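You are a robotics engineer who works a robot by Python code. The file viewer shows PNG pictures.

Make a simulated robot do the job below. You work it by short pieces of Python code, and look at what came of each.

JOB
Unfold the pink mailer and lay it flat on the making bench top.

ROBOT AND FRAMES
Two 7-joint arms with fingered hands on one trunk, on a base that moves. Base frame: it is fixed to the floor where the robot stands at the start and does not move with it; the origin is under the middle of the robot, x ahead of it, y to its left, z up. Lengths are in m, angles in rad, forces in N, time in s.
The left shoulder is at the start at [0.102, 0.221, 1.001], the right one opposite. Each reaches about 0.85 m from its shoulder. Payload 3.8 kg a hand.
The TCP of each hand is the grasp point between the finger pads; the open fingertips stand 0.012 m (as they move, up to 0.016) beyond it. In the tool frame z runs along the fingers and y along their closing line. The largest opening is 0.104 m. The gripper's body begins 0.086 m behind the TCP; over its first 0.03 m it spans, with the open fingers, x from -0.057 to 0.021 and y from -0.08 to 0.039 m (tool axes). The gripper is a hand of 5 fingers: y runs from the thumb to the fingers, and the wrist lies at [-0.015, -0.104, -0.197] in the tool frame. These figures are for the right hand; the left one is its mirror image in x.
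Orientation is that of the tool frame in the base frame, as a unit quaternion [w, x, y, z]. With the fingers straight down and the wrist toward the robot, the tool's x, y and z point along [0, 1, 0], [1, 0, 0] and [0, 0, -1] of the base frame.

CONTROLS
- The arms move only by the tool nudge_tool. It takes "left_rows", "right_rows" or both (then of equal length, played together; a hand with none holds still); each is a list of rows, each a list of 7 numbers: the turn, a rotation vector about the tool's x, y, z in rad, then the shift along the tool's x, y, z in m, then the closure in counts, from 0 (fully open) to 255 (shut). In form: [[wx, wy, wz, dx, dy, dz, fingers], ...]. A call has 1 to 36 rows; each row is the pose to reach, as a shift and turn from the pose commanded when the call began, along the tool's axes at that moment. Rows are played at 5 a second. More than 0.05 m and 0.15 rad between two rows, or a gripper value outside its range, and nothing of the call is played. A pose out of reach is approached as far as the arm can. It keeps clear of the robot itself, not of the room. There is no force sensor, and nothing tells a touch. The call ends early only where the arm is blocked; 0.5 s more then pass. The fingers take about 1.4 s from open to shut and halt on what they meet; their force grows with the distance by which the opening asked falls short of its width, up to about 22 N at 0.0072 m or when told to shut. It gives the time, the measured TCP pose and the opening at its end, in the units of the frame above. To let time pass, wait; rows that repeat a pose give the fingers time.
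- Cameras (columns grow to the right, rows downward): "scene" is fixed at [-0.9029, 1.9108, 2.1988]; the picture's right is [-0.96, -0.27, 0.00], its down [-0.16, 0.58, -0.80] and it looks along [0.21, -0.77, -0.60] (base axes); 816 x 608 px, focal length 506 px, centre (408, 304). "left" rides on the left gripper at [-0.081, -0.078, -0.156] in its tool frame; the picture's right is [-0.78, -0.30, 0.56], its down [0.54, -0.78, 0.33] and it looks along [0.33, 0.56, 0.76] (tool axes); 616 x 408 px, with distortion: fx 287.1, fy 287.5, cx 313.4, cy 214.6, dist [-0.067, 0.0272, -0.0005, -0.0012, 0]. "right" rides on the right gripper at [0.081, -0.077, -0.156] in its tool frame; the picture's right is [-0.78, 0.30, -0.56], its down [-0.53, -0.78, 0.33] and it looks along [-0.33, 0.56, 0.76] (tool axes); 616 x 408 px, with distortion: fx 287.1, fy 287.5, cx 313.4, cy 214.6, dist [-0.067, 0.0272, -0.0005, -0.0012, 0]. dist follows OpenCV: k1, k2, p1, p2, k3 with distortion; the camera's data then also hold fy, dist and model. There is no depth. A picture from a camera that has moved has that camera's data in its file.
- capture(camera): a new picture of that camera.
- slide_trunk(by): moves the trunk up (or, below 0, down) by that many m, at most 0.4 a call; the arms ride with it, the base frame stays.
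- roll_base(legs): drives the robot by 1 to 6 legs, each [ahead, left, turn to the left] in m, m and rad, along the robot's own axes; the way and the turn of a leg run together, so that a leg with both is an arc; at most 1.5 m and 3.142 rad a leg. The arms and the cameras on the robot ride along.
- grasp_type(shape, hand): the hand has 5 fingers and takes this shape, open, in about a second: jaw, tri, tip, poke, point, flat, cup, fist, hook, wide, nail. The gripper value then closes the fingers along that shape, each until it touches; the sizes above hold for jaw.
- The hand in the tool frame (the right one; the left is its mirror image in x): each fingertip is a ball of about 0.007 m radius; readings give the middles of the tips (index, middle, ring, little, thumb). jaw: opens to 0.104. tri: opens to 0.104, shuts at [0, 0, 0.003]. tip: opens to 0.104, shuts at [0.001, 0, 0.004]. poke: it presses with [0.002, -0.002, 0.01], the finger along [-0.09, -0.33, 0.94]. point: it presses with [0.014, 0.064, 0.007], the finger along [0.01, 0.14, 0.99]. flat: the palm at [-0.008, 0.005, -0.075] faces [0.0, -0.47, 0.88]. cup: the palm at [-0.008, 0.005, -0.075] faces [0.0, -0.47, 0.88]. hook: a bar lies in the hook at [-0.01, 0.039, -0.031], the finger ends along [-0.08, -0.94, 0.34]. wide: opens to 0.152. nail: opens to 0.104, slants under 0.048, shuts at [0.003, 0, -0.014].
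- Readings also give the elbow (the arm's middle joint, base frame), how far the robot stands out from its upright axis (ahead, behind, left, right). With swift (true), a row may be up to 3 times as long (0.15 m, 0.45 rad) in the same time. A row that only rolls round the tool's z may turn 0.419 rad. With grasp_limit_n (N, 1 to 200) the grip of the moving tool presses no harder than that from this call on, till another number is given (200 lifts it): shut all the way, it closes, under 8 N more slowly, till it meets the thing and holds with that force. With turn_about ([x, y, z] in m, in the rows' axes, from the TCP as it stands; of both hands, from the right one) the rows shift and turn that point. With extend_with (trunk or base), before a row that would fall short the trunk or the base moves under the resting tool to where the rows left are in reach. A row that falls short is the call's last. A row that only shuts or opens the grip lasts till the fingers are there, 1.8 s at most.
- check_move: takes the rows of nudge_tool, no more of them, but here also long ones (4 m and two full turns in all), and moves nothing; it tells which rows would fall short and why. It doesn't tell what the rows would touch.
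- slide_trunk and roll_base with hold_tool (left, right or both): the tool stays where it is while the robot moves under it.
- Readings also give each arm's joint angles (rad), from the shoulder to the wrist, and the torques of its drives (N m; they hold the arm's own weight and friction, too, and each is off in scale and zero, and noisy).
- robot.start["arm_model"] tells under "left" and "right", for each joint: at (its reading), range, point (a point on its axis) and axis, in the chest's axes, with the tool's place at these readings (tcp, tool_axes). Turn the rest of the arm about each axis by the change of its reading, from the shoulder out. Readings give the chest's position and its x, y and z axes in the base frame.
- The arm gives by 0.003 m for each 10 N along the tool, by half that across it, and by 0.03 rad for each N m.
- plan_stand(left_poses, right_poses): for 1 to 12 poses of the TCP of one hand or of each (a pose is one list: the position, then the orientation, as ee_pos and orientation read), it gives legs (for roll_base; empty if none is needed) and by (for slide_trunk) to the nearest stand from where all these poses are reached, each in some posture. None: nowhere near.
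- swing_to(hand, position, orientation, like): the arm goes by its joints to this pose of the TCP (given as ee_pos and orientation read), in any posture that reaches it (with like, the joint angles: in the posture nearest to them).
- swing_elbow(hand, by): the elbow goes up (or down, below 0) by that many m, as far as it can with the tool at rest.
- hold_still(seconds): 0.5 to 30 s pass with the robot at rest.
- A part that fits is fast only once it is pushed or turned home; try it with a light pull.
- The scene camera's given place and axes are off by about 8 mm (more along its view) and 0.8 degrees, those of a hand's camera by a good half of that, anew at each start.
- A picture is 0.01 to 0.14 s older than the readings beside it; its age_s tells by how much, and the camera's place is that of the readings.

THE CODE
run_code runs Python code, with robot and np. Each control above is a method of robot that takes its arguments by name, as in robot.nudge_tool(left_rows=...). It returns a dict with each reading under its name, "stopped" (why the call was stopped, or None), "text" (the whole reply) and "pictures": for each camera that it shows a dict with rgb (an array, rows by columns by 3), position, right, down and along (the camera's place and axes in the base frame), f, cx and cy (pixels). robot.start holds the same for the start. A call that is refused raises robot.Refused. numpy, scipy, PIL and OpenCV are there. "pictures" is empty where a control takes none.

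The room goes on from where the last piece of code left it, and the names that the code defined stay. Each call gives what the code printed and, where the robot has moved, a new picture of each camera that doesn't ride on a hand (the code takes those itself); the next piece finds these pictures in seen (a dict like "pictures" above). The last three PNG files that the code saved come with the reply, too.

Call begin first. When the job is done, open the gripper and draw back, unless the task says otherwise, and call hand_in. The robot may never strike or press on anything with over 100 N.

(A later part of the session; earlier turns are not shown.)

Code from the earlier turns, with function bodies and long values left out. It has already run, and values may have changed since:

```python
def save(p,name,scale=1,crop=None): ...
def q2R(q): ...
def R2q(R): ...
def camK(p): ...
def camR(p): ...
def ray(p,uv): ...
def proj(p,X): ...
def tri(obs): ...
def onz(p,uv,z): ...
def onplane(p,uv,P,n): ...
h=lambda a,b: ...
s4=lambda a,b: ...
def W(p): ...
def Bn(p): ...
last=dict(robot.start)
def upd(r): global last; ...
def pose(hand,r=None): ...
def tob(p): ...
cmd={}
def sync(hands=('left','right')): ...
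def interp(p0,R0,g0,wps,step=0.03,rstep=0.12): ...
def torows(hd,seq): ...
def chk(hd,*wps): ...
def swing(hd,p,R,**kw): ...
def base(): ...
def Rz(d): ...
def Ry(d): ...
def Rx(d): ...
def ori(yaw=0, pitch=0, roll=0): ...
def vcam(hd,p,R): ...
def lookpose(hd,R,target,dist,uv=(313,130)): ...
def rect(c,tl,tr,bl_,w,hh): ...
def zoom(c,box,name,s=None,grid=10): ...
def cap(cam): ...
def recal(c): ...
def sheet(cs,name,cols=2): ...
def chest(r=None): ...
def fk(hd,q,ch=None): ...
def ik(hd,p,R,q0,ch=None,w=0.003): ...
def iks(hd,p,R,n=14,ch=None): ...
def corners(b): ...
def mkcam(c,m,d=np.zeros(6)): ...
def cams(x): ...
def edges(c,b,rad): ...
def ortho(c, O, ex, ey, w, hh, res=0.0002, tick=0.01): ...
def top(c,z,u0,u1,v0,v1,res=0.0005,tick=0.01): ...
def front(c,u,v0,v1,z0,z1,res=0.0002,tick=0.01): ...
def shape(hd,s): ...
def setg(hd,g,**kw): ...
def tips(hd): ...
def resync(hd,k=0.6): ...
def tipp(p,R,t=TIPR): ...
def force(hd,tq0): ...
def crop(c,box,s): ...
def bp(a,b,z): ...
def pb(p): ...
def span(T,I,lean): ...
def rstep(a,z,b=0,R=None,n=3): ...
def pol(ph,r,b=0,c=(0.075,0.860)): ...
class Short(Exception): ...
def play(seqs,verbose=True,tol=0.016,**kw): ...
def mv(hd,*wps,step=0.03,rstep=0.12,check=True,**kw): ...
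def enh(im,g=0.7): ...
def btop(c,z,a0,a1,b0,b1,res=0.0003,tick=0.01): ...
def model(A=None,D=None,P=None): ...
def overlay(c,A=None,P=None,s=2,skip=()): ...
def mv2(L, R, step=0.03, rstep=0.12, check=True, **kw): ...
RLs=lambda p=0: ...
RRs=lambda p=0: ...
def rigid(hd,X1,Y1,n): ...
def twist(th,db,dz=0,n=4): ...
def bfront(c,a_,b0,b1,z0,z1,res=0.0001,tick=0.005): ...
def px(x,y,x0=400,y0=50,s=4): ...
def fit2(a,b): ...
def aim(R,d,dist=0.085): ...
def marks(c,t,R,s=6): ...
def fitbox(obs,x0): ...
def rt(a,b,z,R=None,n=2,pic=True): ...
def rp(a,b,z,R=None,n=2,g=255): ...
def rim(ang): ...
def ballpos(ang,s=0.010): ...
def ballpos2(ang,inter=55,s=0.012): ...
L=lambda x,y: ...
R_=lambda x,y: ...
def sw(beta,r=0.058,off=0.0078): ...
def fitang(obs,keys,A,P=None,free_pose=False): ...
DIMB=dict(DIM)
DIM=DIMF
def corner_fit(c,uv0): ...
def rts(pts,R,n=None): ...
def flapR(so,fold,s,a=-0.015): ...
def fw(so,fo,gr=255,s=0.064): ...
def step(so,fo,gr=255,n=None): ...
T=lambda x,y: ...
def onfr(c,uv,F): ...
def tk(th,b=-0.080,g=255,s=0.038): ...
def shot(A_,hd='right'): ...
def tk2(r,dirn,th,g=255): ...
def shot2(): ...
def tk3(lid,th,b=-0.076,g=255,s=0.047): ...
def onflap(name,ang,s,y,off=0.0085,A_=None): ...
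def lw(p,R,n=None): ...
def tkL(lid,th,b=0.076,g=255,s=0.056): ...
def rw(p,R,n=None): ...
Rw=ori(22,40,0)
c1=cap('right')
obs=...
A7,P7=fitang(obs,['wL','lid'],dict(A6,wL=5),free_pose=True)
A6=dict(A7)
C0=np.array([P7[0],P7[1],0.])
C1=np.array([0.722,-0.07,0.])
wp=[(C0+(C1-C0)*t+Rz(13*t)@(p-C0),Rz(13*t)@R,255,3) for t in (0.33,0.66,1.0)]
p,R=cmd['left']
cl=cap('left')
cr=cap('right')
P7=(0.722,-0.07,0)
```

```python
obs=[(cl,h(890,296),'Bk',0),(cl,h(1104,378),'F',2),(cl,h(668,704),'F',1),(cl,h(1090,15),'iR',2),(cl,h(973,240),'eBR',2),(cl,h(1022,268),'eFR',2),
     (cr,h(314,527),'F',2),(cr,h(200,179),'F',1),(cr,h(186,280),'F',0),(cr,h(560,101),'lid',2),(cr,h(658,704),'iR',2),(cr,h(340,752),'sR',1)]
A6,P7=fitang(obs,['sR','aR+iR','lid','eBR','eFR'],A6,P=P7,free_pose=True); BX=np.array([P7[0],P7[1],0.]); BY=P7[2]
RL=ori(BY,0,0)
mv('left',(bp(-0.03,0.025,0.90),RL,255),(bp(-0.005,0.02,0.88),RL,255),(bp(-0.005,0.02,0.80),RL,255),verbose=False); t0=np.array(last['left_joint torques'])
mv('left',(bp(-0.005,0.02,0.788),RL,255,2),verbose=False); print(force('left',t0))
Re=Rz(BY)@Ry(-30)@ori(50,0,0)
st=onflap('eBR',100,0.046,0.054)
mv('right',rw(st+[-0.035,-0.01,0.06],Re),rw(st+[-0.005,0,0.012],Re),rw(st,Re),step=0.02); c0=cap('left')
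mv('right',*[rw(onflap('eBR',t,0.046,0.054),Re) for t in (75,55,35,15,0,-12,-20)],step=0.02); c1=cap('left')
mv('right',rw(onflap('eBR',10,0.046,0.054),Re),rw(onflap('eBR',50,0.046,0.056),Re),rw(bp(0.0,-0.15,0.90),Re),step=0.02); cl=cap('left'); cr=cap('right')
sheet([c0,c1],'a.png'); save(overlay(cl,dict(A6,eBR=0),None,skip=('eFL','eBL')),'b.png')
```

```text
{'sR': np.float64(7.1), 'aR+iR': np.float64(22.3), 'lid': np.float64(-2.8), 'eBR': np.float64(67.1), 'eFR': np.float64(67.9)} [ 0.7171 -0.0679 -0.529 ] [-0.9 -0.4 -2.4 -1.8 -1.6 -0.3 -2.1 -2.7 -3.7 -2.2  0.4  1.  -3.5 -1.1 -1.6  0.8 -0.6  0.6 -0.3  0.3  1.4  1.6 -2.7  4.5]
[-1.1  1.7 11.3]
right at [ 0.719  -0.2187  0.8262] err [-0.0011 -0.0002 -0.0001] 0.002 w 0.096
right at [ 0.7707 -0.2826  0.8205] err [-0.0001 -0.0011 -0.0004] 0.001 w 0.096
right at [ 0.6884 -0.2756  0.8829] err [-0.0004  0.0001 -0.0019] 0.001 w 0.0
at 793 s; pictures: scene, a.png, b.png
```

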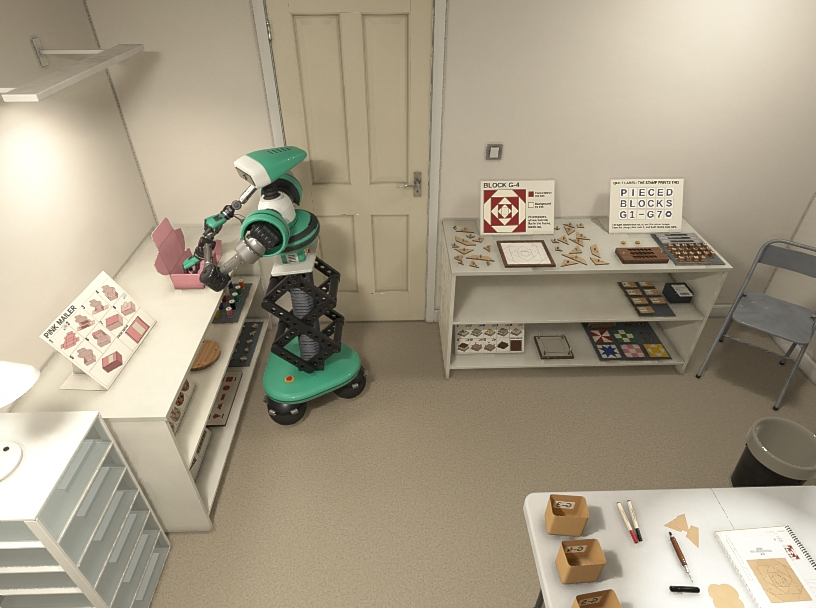

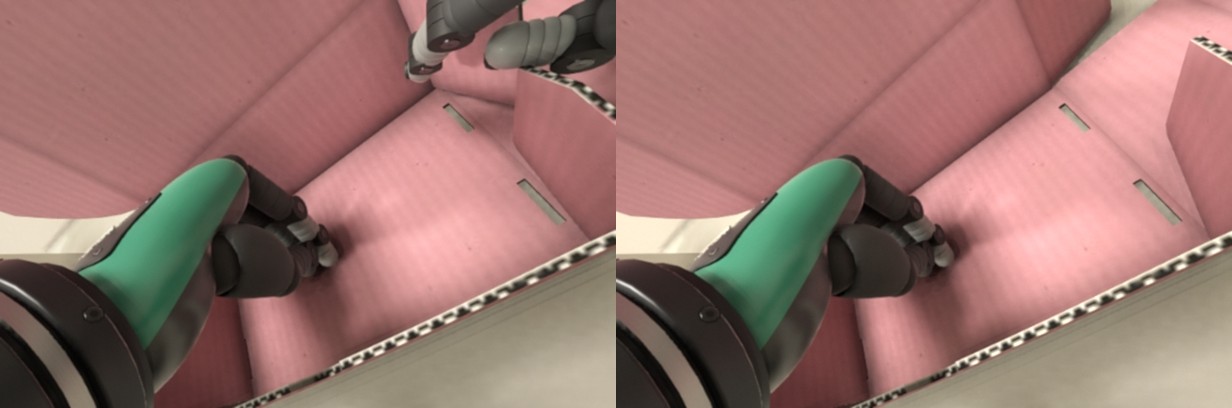

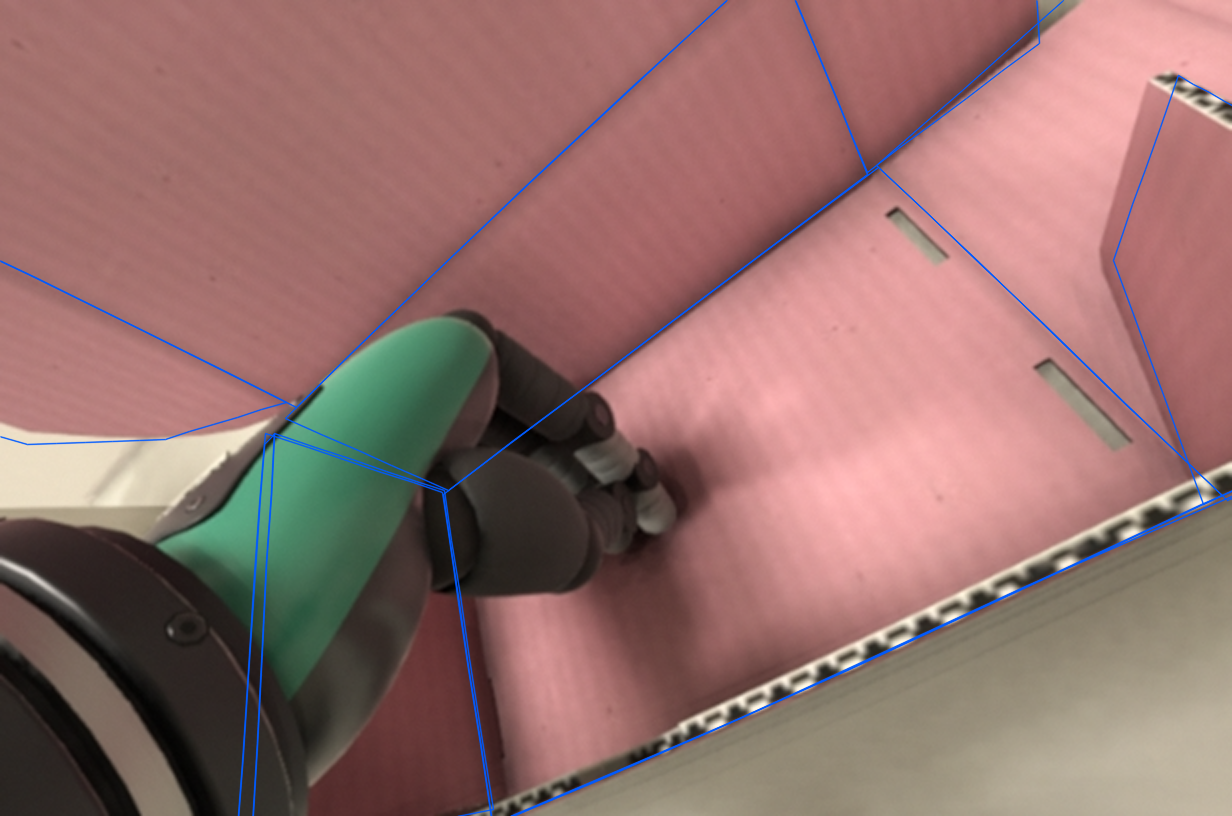

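```python
A6['eBR']=-2
Re=ori(80+BY,0,0)
st=onflap('eFR',92,0.042,-0.060)
mv('right',rw(st+[0.01,-0.01,0.055],Re),rw(st+[0.0,0,0.03],Re),rw(st,Re),step=0.02)
mv('right',*[rw(onflap('eFR',t,0.042,-0.060),Re) for t in (75,55,35,15,0,-10,-19)],step=0.02); c1=cap('right')
mv('right',rw(onflap('eFR',10,0.042,-0.060),Re),rw(onflap('eFR',40,0.042,-0.062),Re),rw(bp(-0.03,-0.17,0.91),Re),([0.68,-0.33,0.94],Re,0),step=0.02); cl=cap('left'); cr=cap('right')
save(overlay(c1,dict(A6,eFR=-19),None,skip=('eFL','eBL')),'a.png'); save(overlay(cr,dict(A6,eFR=0),None,skip=('eFL','eBL')),'b.png')
```

```text
right at [ 0.6839 -0.2324  0.8459] err [-0.0008 -0.0003 -0.0014] 0.006 w 0.0
right at [ 0.6374 -0.2846  0.8418] err [ 0.0002 -0.0006 -0.0005] 0.005 w 0.0958
right at [ 0.6807 -0.329   0.9402] err [0.0007 0.001  0.0002] 0.005 w 0.0958
at 800 s; pictures: scene, a.png, b.png
```

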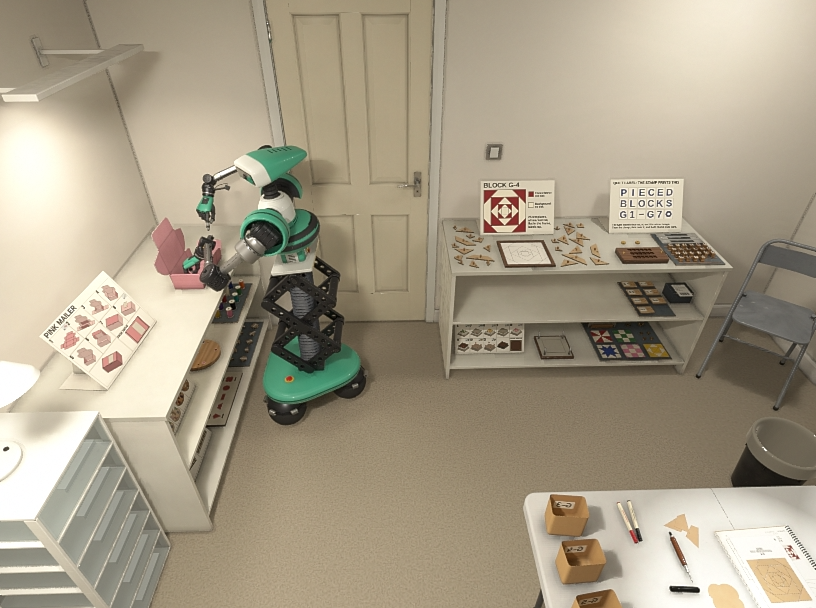

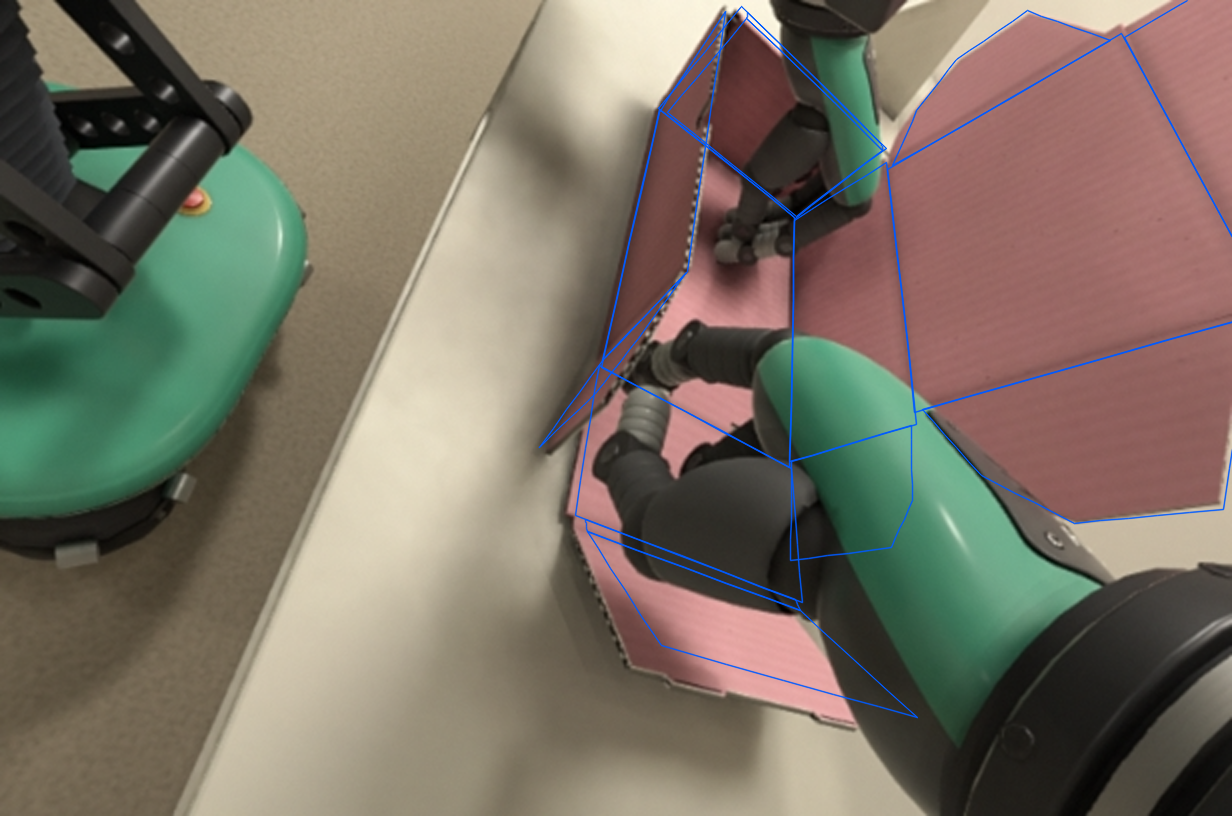

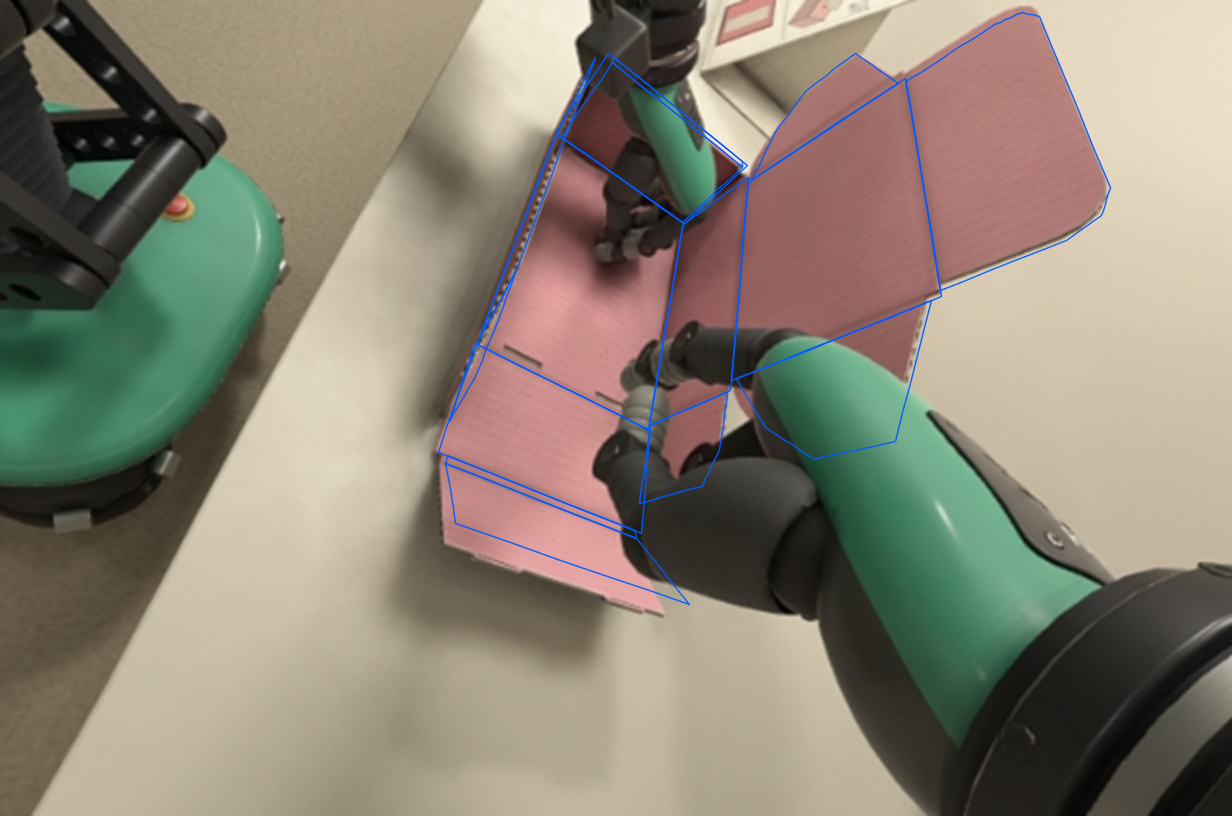

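```python
A6.update(eFR=-3,sR=4,aR=15,iR=15)
pl=pose('left')[0]
mv('left',(pl+[0,0,0.015],RL,255),(pl+[0,0,0.10],RL,255),([0.69,0.03,0.93],ori(-45,0,0),255),([0.69,0.13,0.94],ori(-90,0,0),255),verbose=False)
shape('left','tip'); setg('left',200); print(last['left_joint angles'])
mv('right',([0.68,-0.22,0.96],ori(45,0,0),0),verbose=False)
shape('right','jaw'); setg('right',255)
RH=ori(BY,0,0)
mv('right',([0.68,-0.12,0.94],ori(15,0,0),255),(bp(-0.02,0.012,0.90),RH,255)); print(last['right_joint angles'])
cl=cap('left'); cr=cap('right'); Ab=dict(A6); 
def ov(c,A_=None,P=None,s=2,D=None,skip=('eFL','eBL')):
    global DIM
    D0=DIM; DIM=D or DIM
    try: return overlay(c,A_ or A6,P,s=s,skip=skip)
    finally: DIM=D0
DIMB=dict(DIM); DIMB.update(hs=0.0785,sp=0.006,hi=0.075,ai=0.064)
save(ov(cl,D=DIMB),'a.png'); save(ov(cr,D=DIMB),'b.png')
```

```text
[1.147, 0.824, -0.967, 1.716, 1.705, -1.353, -0.833]
Traceback (most recent call last):
  File "code157", line 9, in <module>
    mv('right',([0.68,-0.12,0.94],ori(15,0,0),255),(bp(-0.02,0.012,0.90),RH,255)); print(last['right_joint angles'])
    ~~^^^^^^^^^^^^^^^^^^^^^^^^^^^^^^^^^^^^^^^^^^^^^^^^^^^^^^^^^^^^^^^^^^^^^^^^^^^
  File "code59", line 11, in mv
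    if 'every row' not in t: raise Short('CHECK: '+t)
                             ^^^^^^^^^^^^^^^^^^^^^^^^
Short: CHECK: right hand would fall short: row 2, 3, 4, 5, 6, 7, 8 (row 2: joint 2, 7 at its end (1 is at the shoulder); short by 0.004 m and 0.017 rad; another posture of the arm reaches the last pose; with extend_with the robot looks for a place from which the rows are in reach)
right fingertips at the last pose, as now bent (base frame): [[0.684, 0.164, 0.895], [0.686, 0.148, 0.896], [0.693, 0.132, 0.899], [0.7, 0.118, 0.911], [0.681, 0.156, 0.898]]
at 815 s; pictures: scene
```

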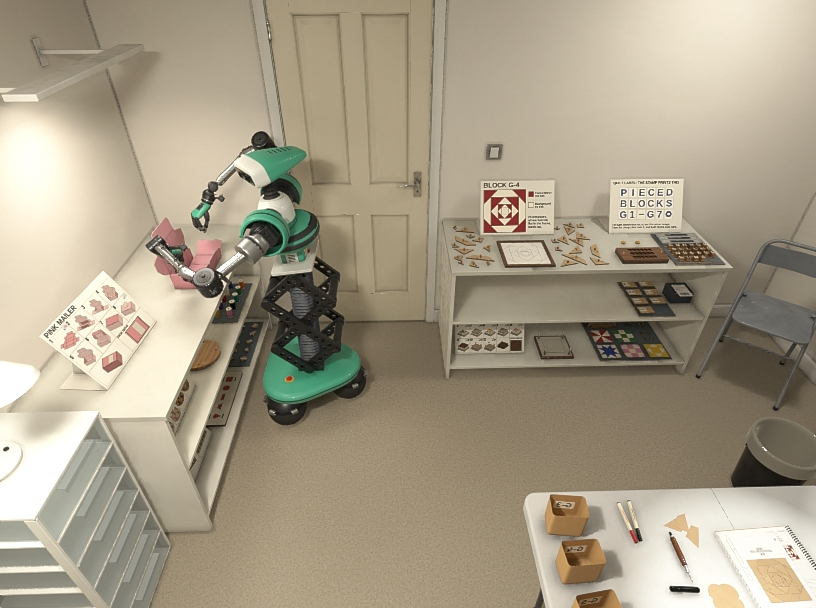

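```python
import inspect
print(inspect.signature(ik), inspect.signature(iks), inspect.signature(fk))
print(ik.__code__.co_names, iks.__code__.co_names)
am=robot.start['arm_model']['right']
print(am)
c=cap('scene'); save(c,'s.png') if False else None
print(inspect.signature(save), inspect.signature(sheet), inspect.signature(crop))
```

```text
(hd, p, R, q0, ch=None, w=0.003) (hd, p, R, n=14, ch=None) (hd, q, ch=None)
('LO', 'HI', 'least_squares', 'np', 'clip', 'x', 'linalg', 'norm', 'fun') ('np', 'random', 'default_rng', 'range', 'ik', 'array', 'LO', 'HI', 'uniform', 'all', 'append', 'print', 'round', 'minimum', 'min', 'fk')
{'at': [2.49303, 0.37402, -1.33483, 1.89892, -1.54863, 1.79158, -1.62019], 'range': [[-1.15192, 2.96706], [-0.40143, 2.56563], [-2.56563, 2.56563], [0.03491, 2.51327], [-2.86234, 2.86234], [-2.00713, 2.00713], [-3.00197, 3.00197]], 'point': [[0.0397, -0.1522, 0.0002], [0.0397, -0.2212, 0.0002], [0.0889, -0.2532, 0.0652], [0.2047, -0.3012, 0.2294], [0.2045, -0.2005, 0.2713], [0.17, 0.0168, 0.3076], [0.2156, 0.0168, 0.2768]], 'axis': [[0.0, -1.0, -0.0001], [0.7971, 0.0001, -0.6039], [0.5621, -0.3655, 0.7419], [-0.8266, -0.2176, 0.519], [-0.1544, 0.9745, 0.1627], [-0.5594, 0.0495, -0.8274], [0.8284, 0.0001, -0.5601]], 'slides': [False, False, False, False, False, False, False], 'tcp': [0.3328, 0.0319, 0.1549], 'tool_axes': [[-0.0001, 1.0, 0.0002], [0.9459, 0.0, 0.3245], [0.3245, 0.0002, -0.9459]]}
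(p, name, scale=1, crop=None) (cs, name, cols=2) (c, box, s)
at 815 s; pictures: none, as the robot has not moved
```

```python
RH=ori(BY,0,0)
print('right hold hi'); iks('right',bp(-0.02,0.012,0.92),RH)
print('right hold lo'); iks('right',bp(-0.016,0.012,0.785),RH)
print('left pinch'); iks('left',bp(-0.028,0.109,0.863),ori(-90+BY,14,0))
save(cap('scene'),'s.png',2,(300,150,700,450))
```

```text
right hold hi
   [ 1.54  0.72 -1.58  2.06  0.78 -1.41  1.42] margin 0.45 elbow [ 0.49 -0.38  1.13]
   [ 1.77  0.7  -1.82  2.06 -2.27  1.29 -1.61] margin 0.45 elbow [ 0.5  -0.38  1.18]
   [ 0.71  0.38 -0.71  2.06  0.25 -1.76  0.82] margin 0.25 elbow [ 0.43 -0.3   0.95]
   [-1.04  2.56  0.98  2.06  1.   -1.08  1.69] margin 0.01 elbow [ 0.5  -0.35  1.26]
   [ 1.13  0.66 -1.16  2.06  0.59 -1.59  1.19] margin 0.42 elbow [ 0.47 -0.37  1.05]
right hold lo
   [ 0.92  0.63 -1.27  1.87  0.33 -1.33  1.24] margin 0.64 elbow [ 0.44 -0.36  1.  ]
   [ 1.47  0.62 -1.89  1.87 -2.59  1.15 -1.52] margin 0.28 elbow [ 0.5  -0.36  1.11]
   [ 0.41  0.32 -0.68  1.87  0.01 -1.41  0.75] margin 0.6 elbow [ 0.36 -0.28  0.91]
left pinch
   [ 1.27  0.75 -1.42  1.59 -1.11  0.87  2.06] margin 0.92 elbow [0.47 0.41 1.08]
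   [ 0.74  0.49 -0.65  1.59  1.48 -1.31 -0.99] margin 0.7 elbow [0.43 0.35 0.97]
   [ 2.06  0.45 -2.56  1.59 -2.83 -0.6  -1.98] margin 0.01 elbow [0.51 0.34 1.25]
at 815 s; pictures: s.png
```

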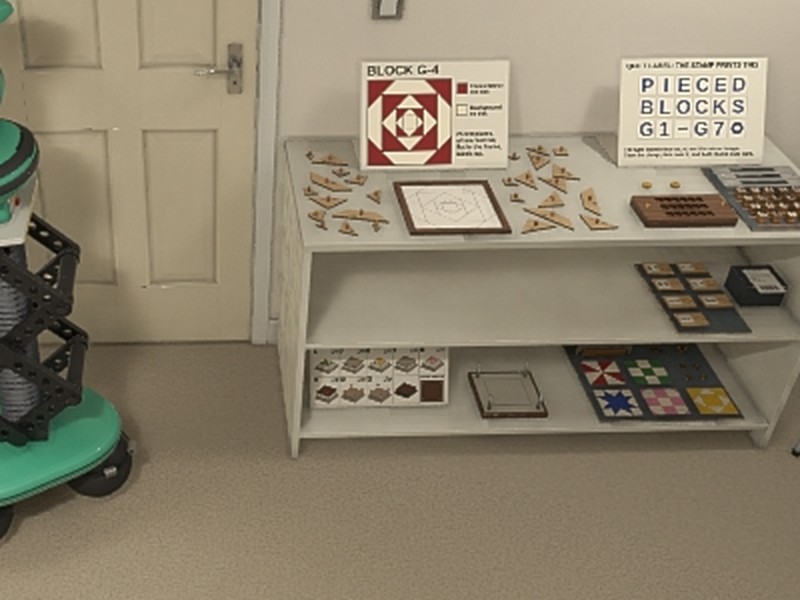

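```python
sync()
mv('right',(np.array([0.68,-0.20,1.0]),ori(45,0,0),255))
r=robot.swing_elbow(hand='right',by=-0.2); upd(r); sync()
print(last['right_joint angles'],last['right_elbow'],pose('right')[0])
save(cap('scene'),'s.png',2,(0,100,400,400))
```

```text
right at [ 0.6785 -0.1992  1.0008] err [-0.0015  0.0008  0.0008] 0.006 w 0.0002
[-0.447, 2.028, 0.501, 2.065, -1.18, 0.656, 2.997] [0.4768, -0.3375, 1.2786] [ 0.6797 -0.2003  1.0012]
at 817 s; pictures: scene, s.png
```

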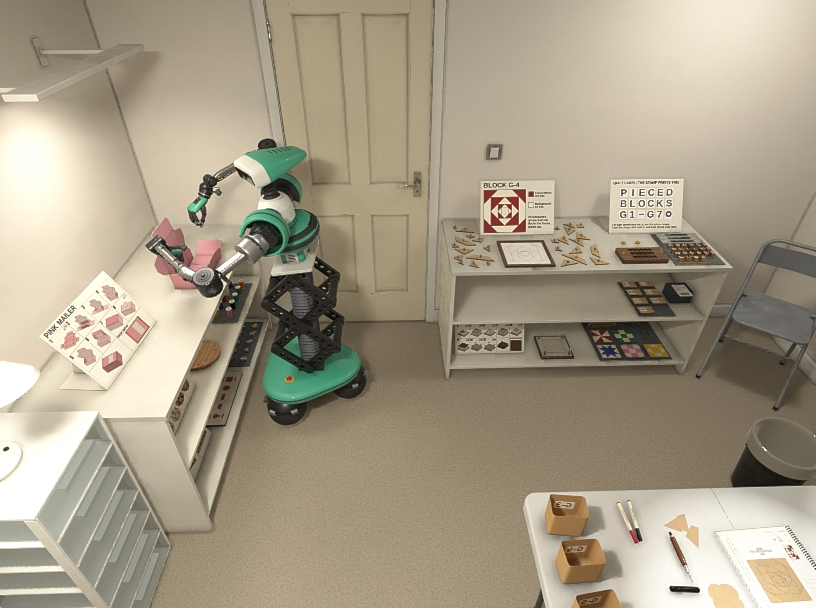

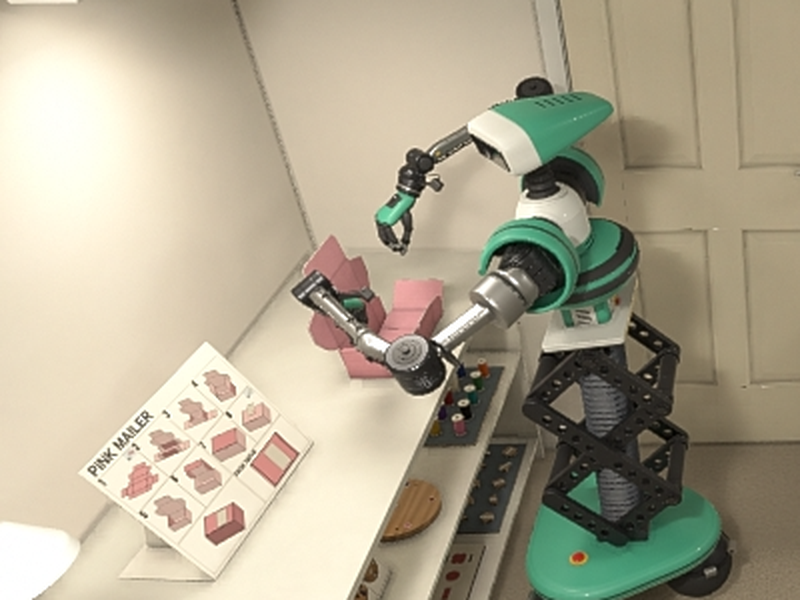

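```python
q=np.array(last['right_joint angles'])
o=fk('right',q); print(type(o),len(o)); print(o[0]); print(o[2] if len(o)>2 else None)
for p,R in [((0.70,-0.28,1.15),ori(45,20,0)),((0.70,-0.28,1.15),ori(30,40,0)),((0.68,-0.28,1.12),ori(45,0,0))]:
    print(p); chk('right',(np.array(p),R,255)); iks('right',np.array(p),R)
```

```text
<class 'tuple'> 3
[ 0.6782 -0.2003  1.0004]
[array([ 0.2536, -0.1421,  1.1709]), array([ 0.2537, -0.2111,  1.1709]), array([ 0.2745, -0.2896,  1.2036]), array([ 0.3518, -0.4666,  1.2769]), array([ 0.4495, -0.4225,  1.257 ]), array([ 0.6151, -0.2856,  1.1973]), array([ 0.6385, -0.2621,  1.1535])]
(0.7, -0.28, 1.15)
every row is in reach
right fingertips at the last pose, as now bent (base frame): [[0.751, -0.047, 1.148], [0.764, -0.057, 1.148], [0.779, -0.064, 1.151], [0.791, -0.073, 1.163], [0.753, -0.055, 1.149]]
   [ 1.61  1.5  -1.12  1.89 -1.07  1.01  2.72] margin 0.29 elbow [ 0.3  -0.5   1.18]
   [ 2.72 -0.28  2.27  1.88 -1.56 -1.53 -2.04] margin 0.12 elbow [ 0.42 -0.15  1.41]
   [ 0.21  2.09 -0.05  1.89 -0.32  0.69  2.22] margin 0.47 elbow [ 0.27 -0.46  1.32]
   [ 0.13  2.47 -0.23  1.89 -2.74 -0.7  -1.47] margin 0.09 elbow [ 0.28 -0.4   1.4 ]
   [ 0.77  1.3  -0.14  1.89  1.85 -1.2  -0.34] margin 0.63 elbow [ 0.33 -0.49  1.12]
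(0.7, -0.28, 1.15)
every row is in reach
right fingertips at the last pose, as now bent (base frame): [[0.753, -0.047, 1.15], [0.763, -0.059, 1.149], [0.775, -0.071, 1.153], [0.782, -0.085, 1.163], [0.753, -0.055, 1.149]]
   [ 0.64  2.07 -0.54  2.19  0.27  0.19  1.63] margin 0.32 elbow [ 0.21 -0.48  1.29]
   [ 0.13  1.    0.5   2.19  1.48 -0.95 -0.13] margin 0.32 elbow [ 0.28 -0.46  1.03]
   [-0.52  1.31  0.95  2.19 -1.42  0.59  2.99] margin 0.01 elbow [ 0.24 -0.5   1.12]
   [ 0.48  2.21 -0.48  2.19 -2.23 -0.28 -2.06] margin 0.32 elbow [ 0.22 -0.45  1.33]
(0.68, -0.28, 1.12)
every row is in reach
right fingertips at the last pose, as now bent (base frame): [[0.731, -0.054, 1.116], [0.744, -0.064, 1.117], [0.76, -0.07, 1.12], [0.775, -0.075, 1.132], [0.734, -0.062, 1.119]]
   [ 1.87  1.37 -1.35  1.85 -1.25  1.32  2.89] margin 0.11 elbow [ 0.34 -0.49  1.19]
   [ 2.76 -0.36  2.35  1.85 -1.85 -1.36 -1.87] margin 0.04 elbow [ 0.41 -0.13  1.41]
   [ 0.02  2.18  0.17  1.85 -0.63  0.89  2.55] margin 0.39 elbow [ 0.3  -0.45  1.34]
   [ 1.49  1.33 -0.92  1.85  1.81 -1.4  -0.23] margin 0.61 elbow [ 0.35 -0.49  1.17]
at 817 s; pictures: scene
```

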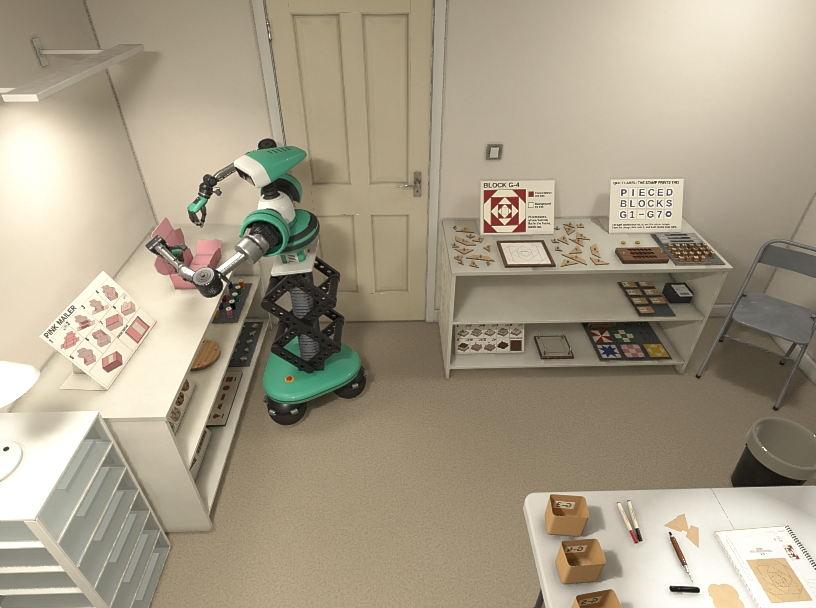

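```python
mv('right',(np.array([0.66,-0.19,1.08]),ori(45,5,0),255),(np.array([0.68,-0.18,1.16]),ori(45,15,0),255))
q0=np.array(last['right_joint angles']); print(q0)
pT=np.array([0.68,-0.18,1.16]); RT=ori(45,15,0)
res=ik('right',pT,RT,np.array([1.3,1.2,-0.8,1.9,1.8,-1.3,-0.2])); print(res)
q1=res[0]
for s in np.linspace(0,1,9):
    o=fk('right',q0+(q1-q0)*s); print(round(s,2),o[0].round(3),'elb',o[2][3].round(3),'wr',o[2][5].round(3))
```

```text
right at [ 0.6813 -0.1789  1.1592] err [ 0.0013  0.0011 -0.0008] 0.006 w 0.0002
[-0.124  1.963  0.559  2.047 -0.946  0.752  2.948]
(array([ 1.4529,  1.2803, -0.8264,  2.0512,  1.755 , -1.1526,  0.0107]), np.float64(8.211708250551897e-06))
0.0 [ 0.682 -0.179  1.159] elb [ 0.31  -0.473  1.286] wr [ 0.585 -0.296  1.323]
0.12 [ 0.695 -0.172  1.228] elb [ 0.287 -0.484  1.267] wr [ 0.572 -0.331  1.326]
0.25 [ 0.716 -0.196  1.298] elb [ 0.274 -0.493  1.243] wr [ 0.562 -0.357  1.324]
0.38 [ 0.739 -0.245  1.344] elb [ 0.269 -0.499  1.218] wr [ 0.557 -0.373  1.318]
0.5 [ 0.762 -0.295  1.346] elb [ 0.275 -0.501  1.194] wr [ 0.557 -0.378  1.311]
0.62 [ 0.778 -0.315  1.308] elb [ 0.289 -0.501  1.174] wr [ 0.562 -0.372  1.307]
0.75 [ 0.776 -0.292  1.25 ] elb [ 0.31  -0.498  1.162] wr [ 0.57  -0.356  1.307]
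0.88 [ 0.744 -0.238  1.195] elb [ 0.336 -0.492  1.158] wr [ 0.578 -0.331  1.313]
1.0 [ 0.68 -0.18  1.16] elb [ 0.362 -0.483  1.164] wr [ 0.583 -0.298  1.324]
at 818 s; pictures: scene
```

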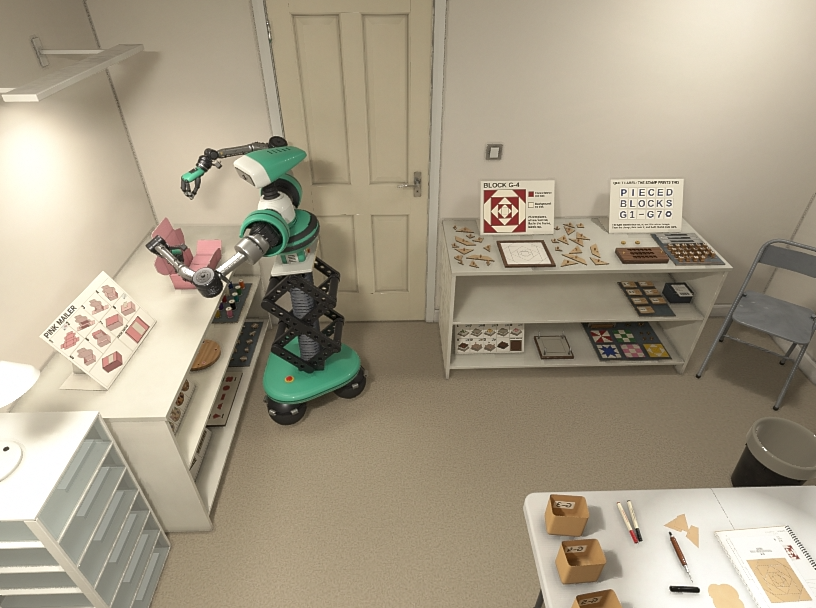

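```python
swing('right',pT,RT,like=[float(x) for x in q1])
print(last['right_joint angles'])
chk('right',(np.array([0.67,-0.15,1.05]),ori(25,5,0),255),(bp(-0.03,0.0,0.97),RH,255),(bp(-0.02,0.012,0.90),RH,255),(bp(-0.016,0.012,0.785),RH,255))
```

```text
right [ 0.6798 -0.1791  1.1603] [1.393, 1.264, -0.757, 2.056, 1.738, -1.173, 0.019] elbow [ 0.3661 -0.4835  1.1611]
[1.393, 1.264, -0.757, 2.056, 1.738, -1.173, 0.019]
every row is in reach
right fingertips at the last pose, as now bent (base frame): [[0.689, 0.165, 0.781], [0.692, 0.148, 0.782], [0.699, 0.132, 0.785], [0.706, 0.118, 0.797], [0.687, 0.156, 0.784]]
at 823 s; pictures: scene
```

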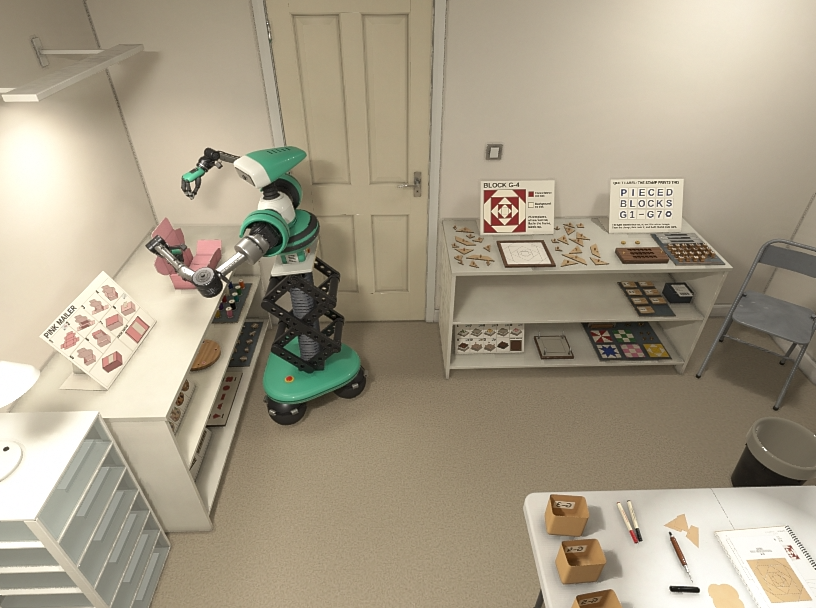

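```python
mv('right',(np.array([0.67,-0.15,1.05]),ori(25,5,0),255),(bp(-0.03,0.0,0.97),RH,255),(bp(-0.02,0.012,0.92),RH,255))
print(last['right_joint angles'])
DIMF=dict(DIM)
print(DIM)
DIMB=dict(DIM); DIMB.update(hs=0.0785,sp=0.006,hi=0.075)
cl=cap('left'); cr=cap('right')
o=overlay(cl,A6); print(type(o))
from PIL import Image
def sv(o,name):
    Image.fromarray(o).save(name)
try:
    sv(o,'l.png'); sv(overlay(cr,A6),'r.png')
except Exception as e: print(e)
```

```text
right at [ 0.6998 -0.0585  0.9178] err [ 0.0025 -0.0029 -0.0022] 0.004 w 0.0002
[1.248, 0.7, -1.279, 2.061, 0.653, -1.534, 1.262]
{'ad': 0.0687, 'bs': 0.113, 'hf': 0.077, 'hb': 0.0785, 'wf': 0.109, 'll': 0.133, 'wl': 0.1015, 'lt': 0.075, 'wt': 0.097, 'hw': 0.06, 'le': 0.06, 'hs': 0.083, 'sp': 0.007, 'hi': 0.0775, 'ai': 0.065, 'wing': [(0, 0.004), (0.042, 0.026), (0.07, 0.057), (0.072, 0.101), (0, 0.128)], 'ear': [(0, 0.001), (0.062, 0.001), (0.063, 0.06), (0.041, 0.0724), (0, 0.076)]}
<class 'numpy.ndarray'>
at 826 s; pictures: scene, l.png, r.png
```

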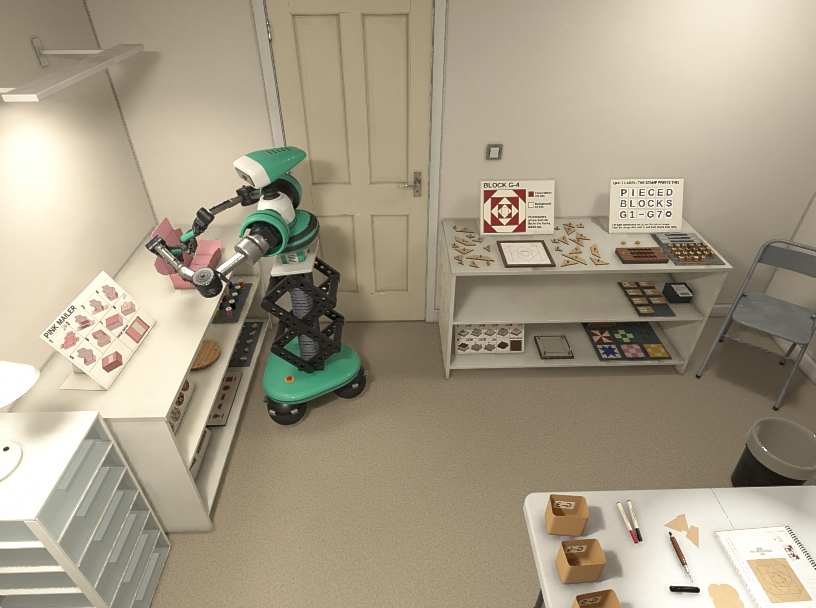

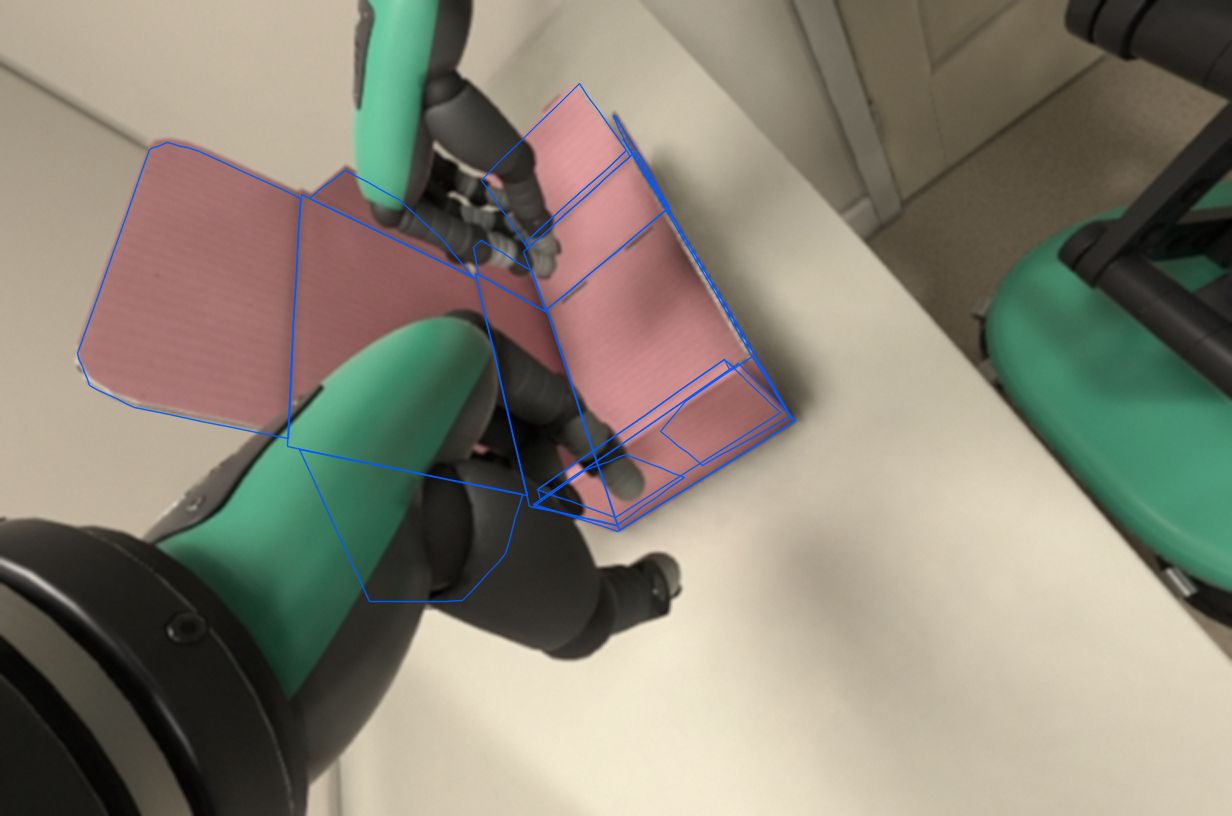

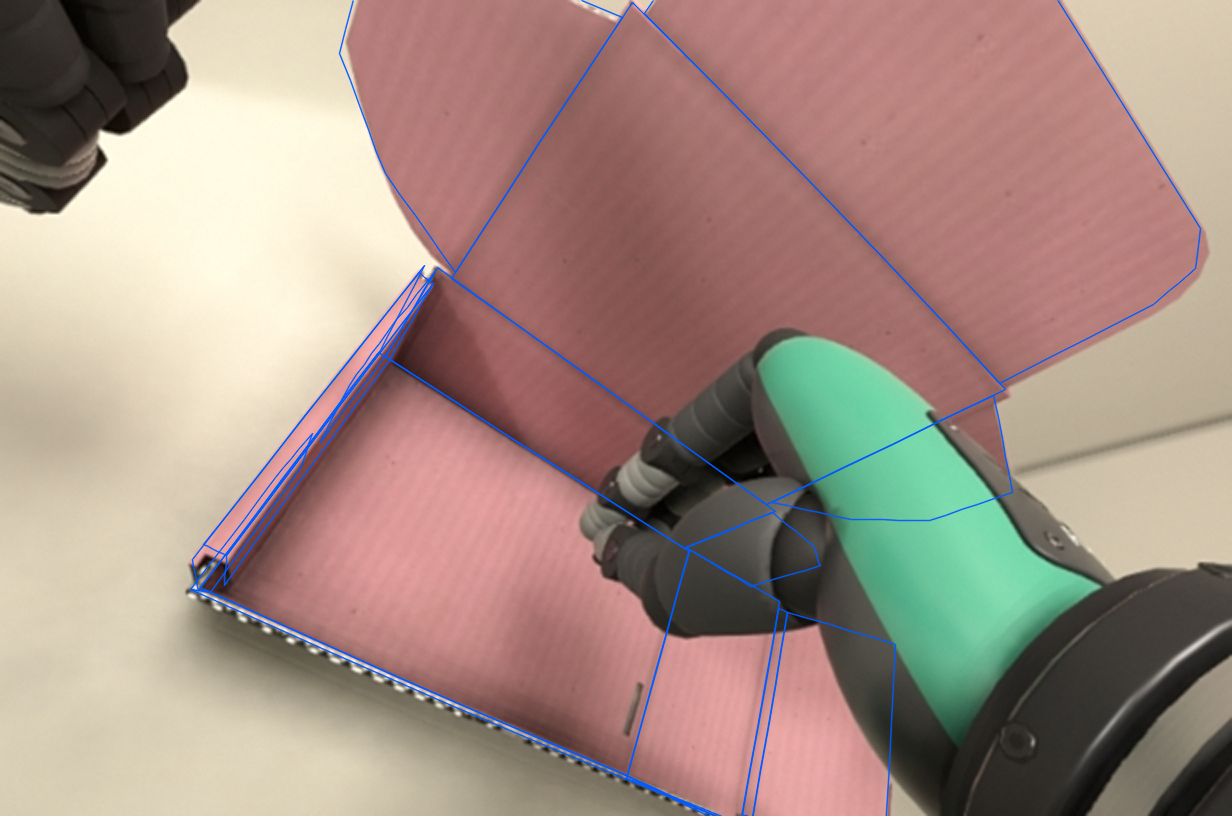

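```python
mv('right',(bp(-0.016,0.012,0.86),RH,255),(bp(-0.016,0.012,0.803),RH,255))
tr0=np.array(last['right_joint torques'])
mv('right',(bp(-0.016,0.012,0.786),RH,255,4),tol=0.035)
print('F',force('right',tr0),pb(pose('right')[0]))
RLp=ori(-90+BY,14,0)
mv('left',(bp(-0.028,0.109,0.92),RLp,200),(bp(-0.028,0.109,0.885),RLp,200))
print(pb(pose('left')[0]),[pb(t).round(4) for t in tips('left')])
def ov(c,name,A=None,D=None,s=2):
    global DIM
    old=dict(DIM)
    if D is not None: DIM.update(D)
    o=overlay(c,A6 if A is None else A,s=s)
    DIM.update(old)
    if name: sv(o,name)
    return o
cl=cap('left'); cr=cap('right')
ov(cl,'l.png',D=DIMB); ov(cr,'r.png',D=DIMB);
```

```text
right at [ 0.703  -0.056   0.8019] err [ 0.0018 -0.0003 -0.0011] 0.005 w 0.0002
right at [ 0.7053 -0.0578  0.7939] err [ 0.0041 -0.0021  0.0079] 0.014 w 0.0002
F [-3.4 -3.6 18.4] [-0.0119  0.01    0.7939]
left at [0.687  0.0419 0.8846] err [-0.0031  0.0005 -0.0004] 0.006 w 0.0229
[-0.0311  0.1095  0.8846] [array([-0.0313,  0.0906,  0.8848]), array([-0.0221,  0.1247,  0.929 ]), array([-0.0057,  0.1299,  0.9369]), array([0.0049, 0.1316, 0.9424]), array([-0.0316,  0.1273,  0.8771])]
at 830 s; pictures: scene, l.png, r.png
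```

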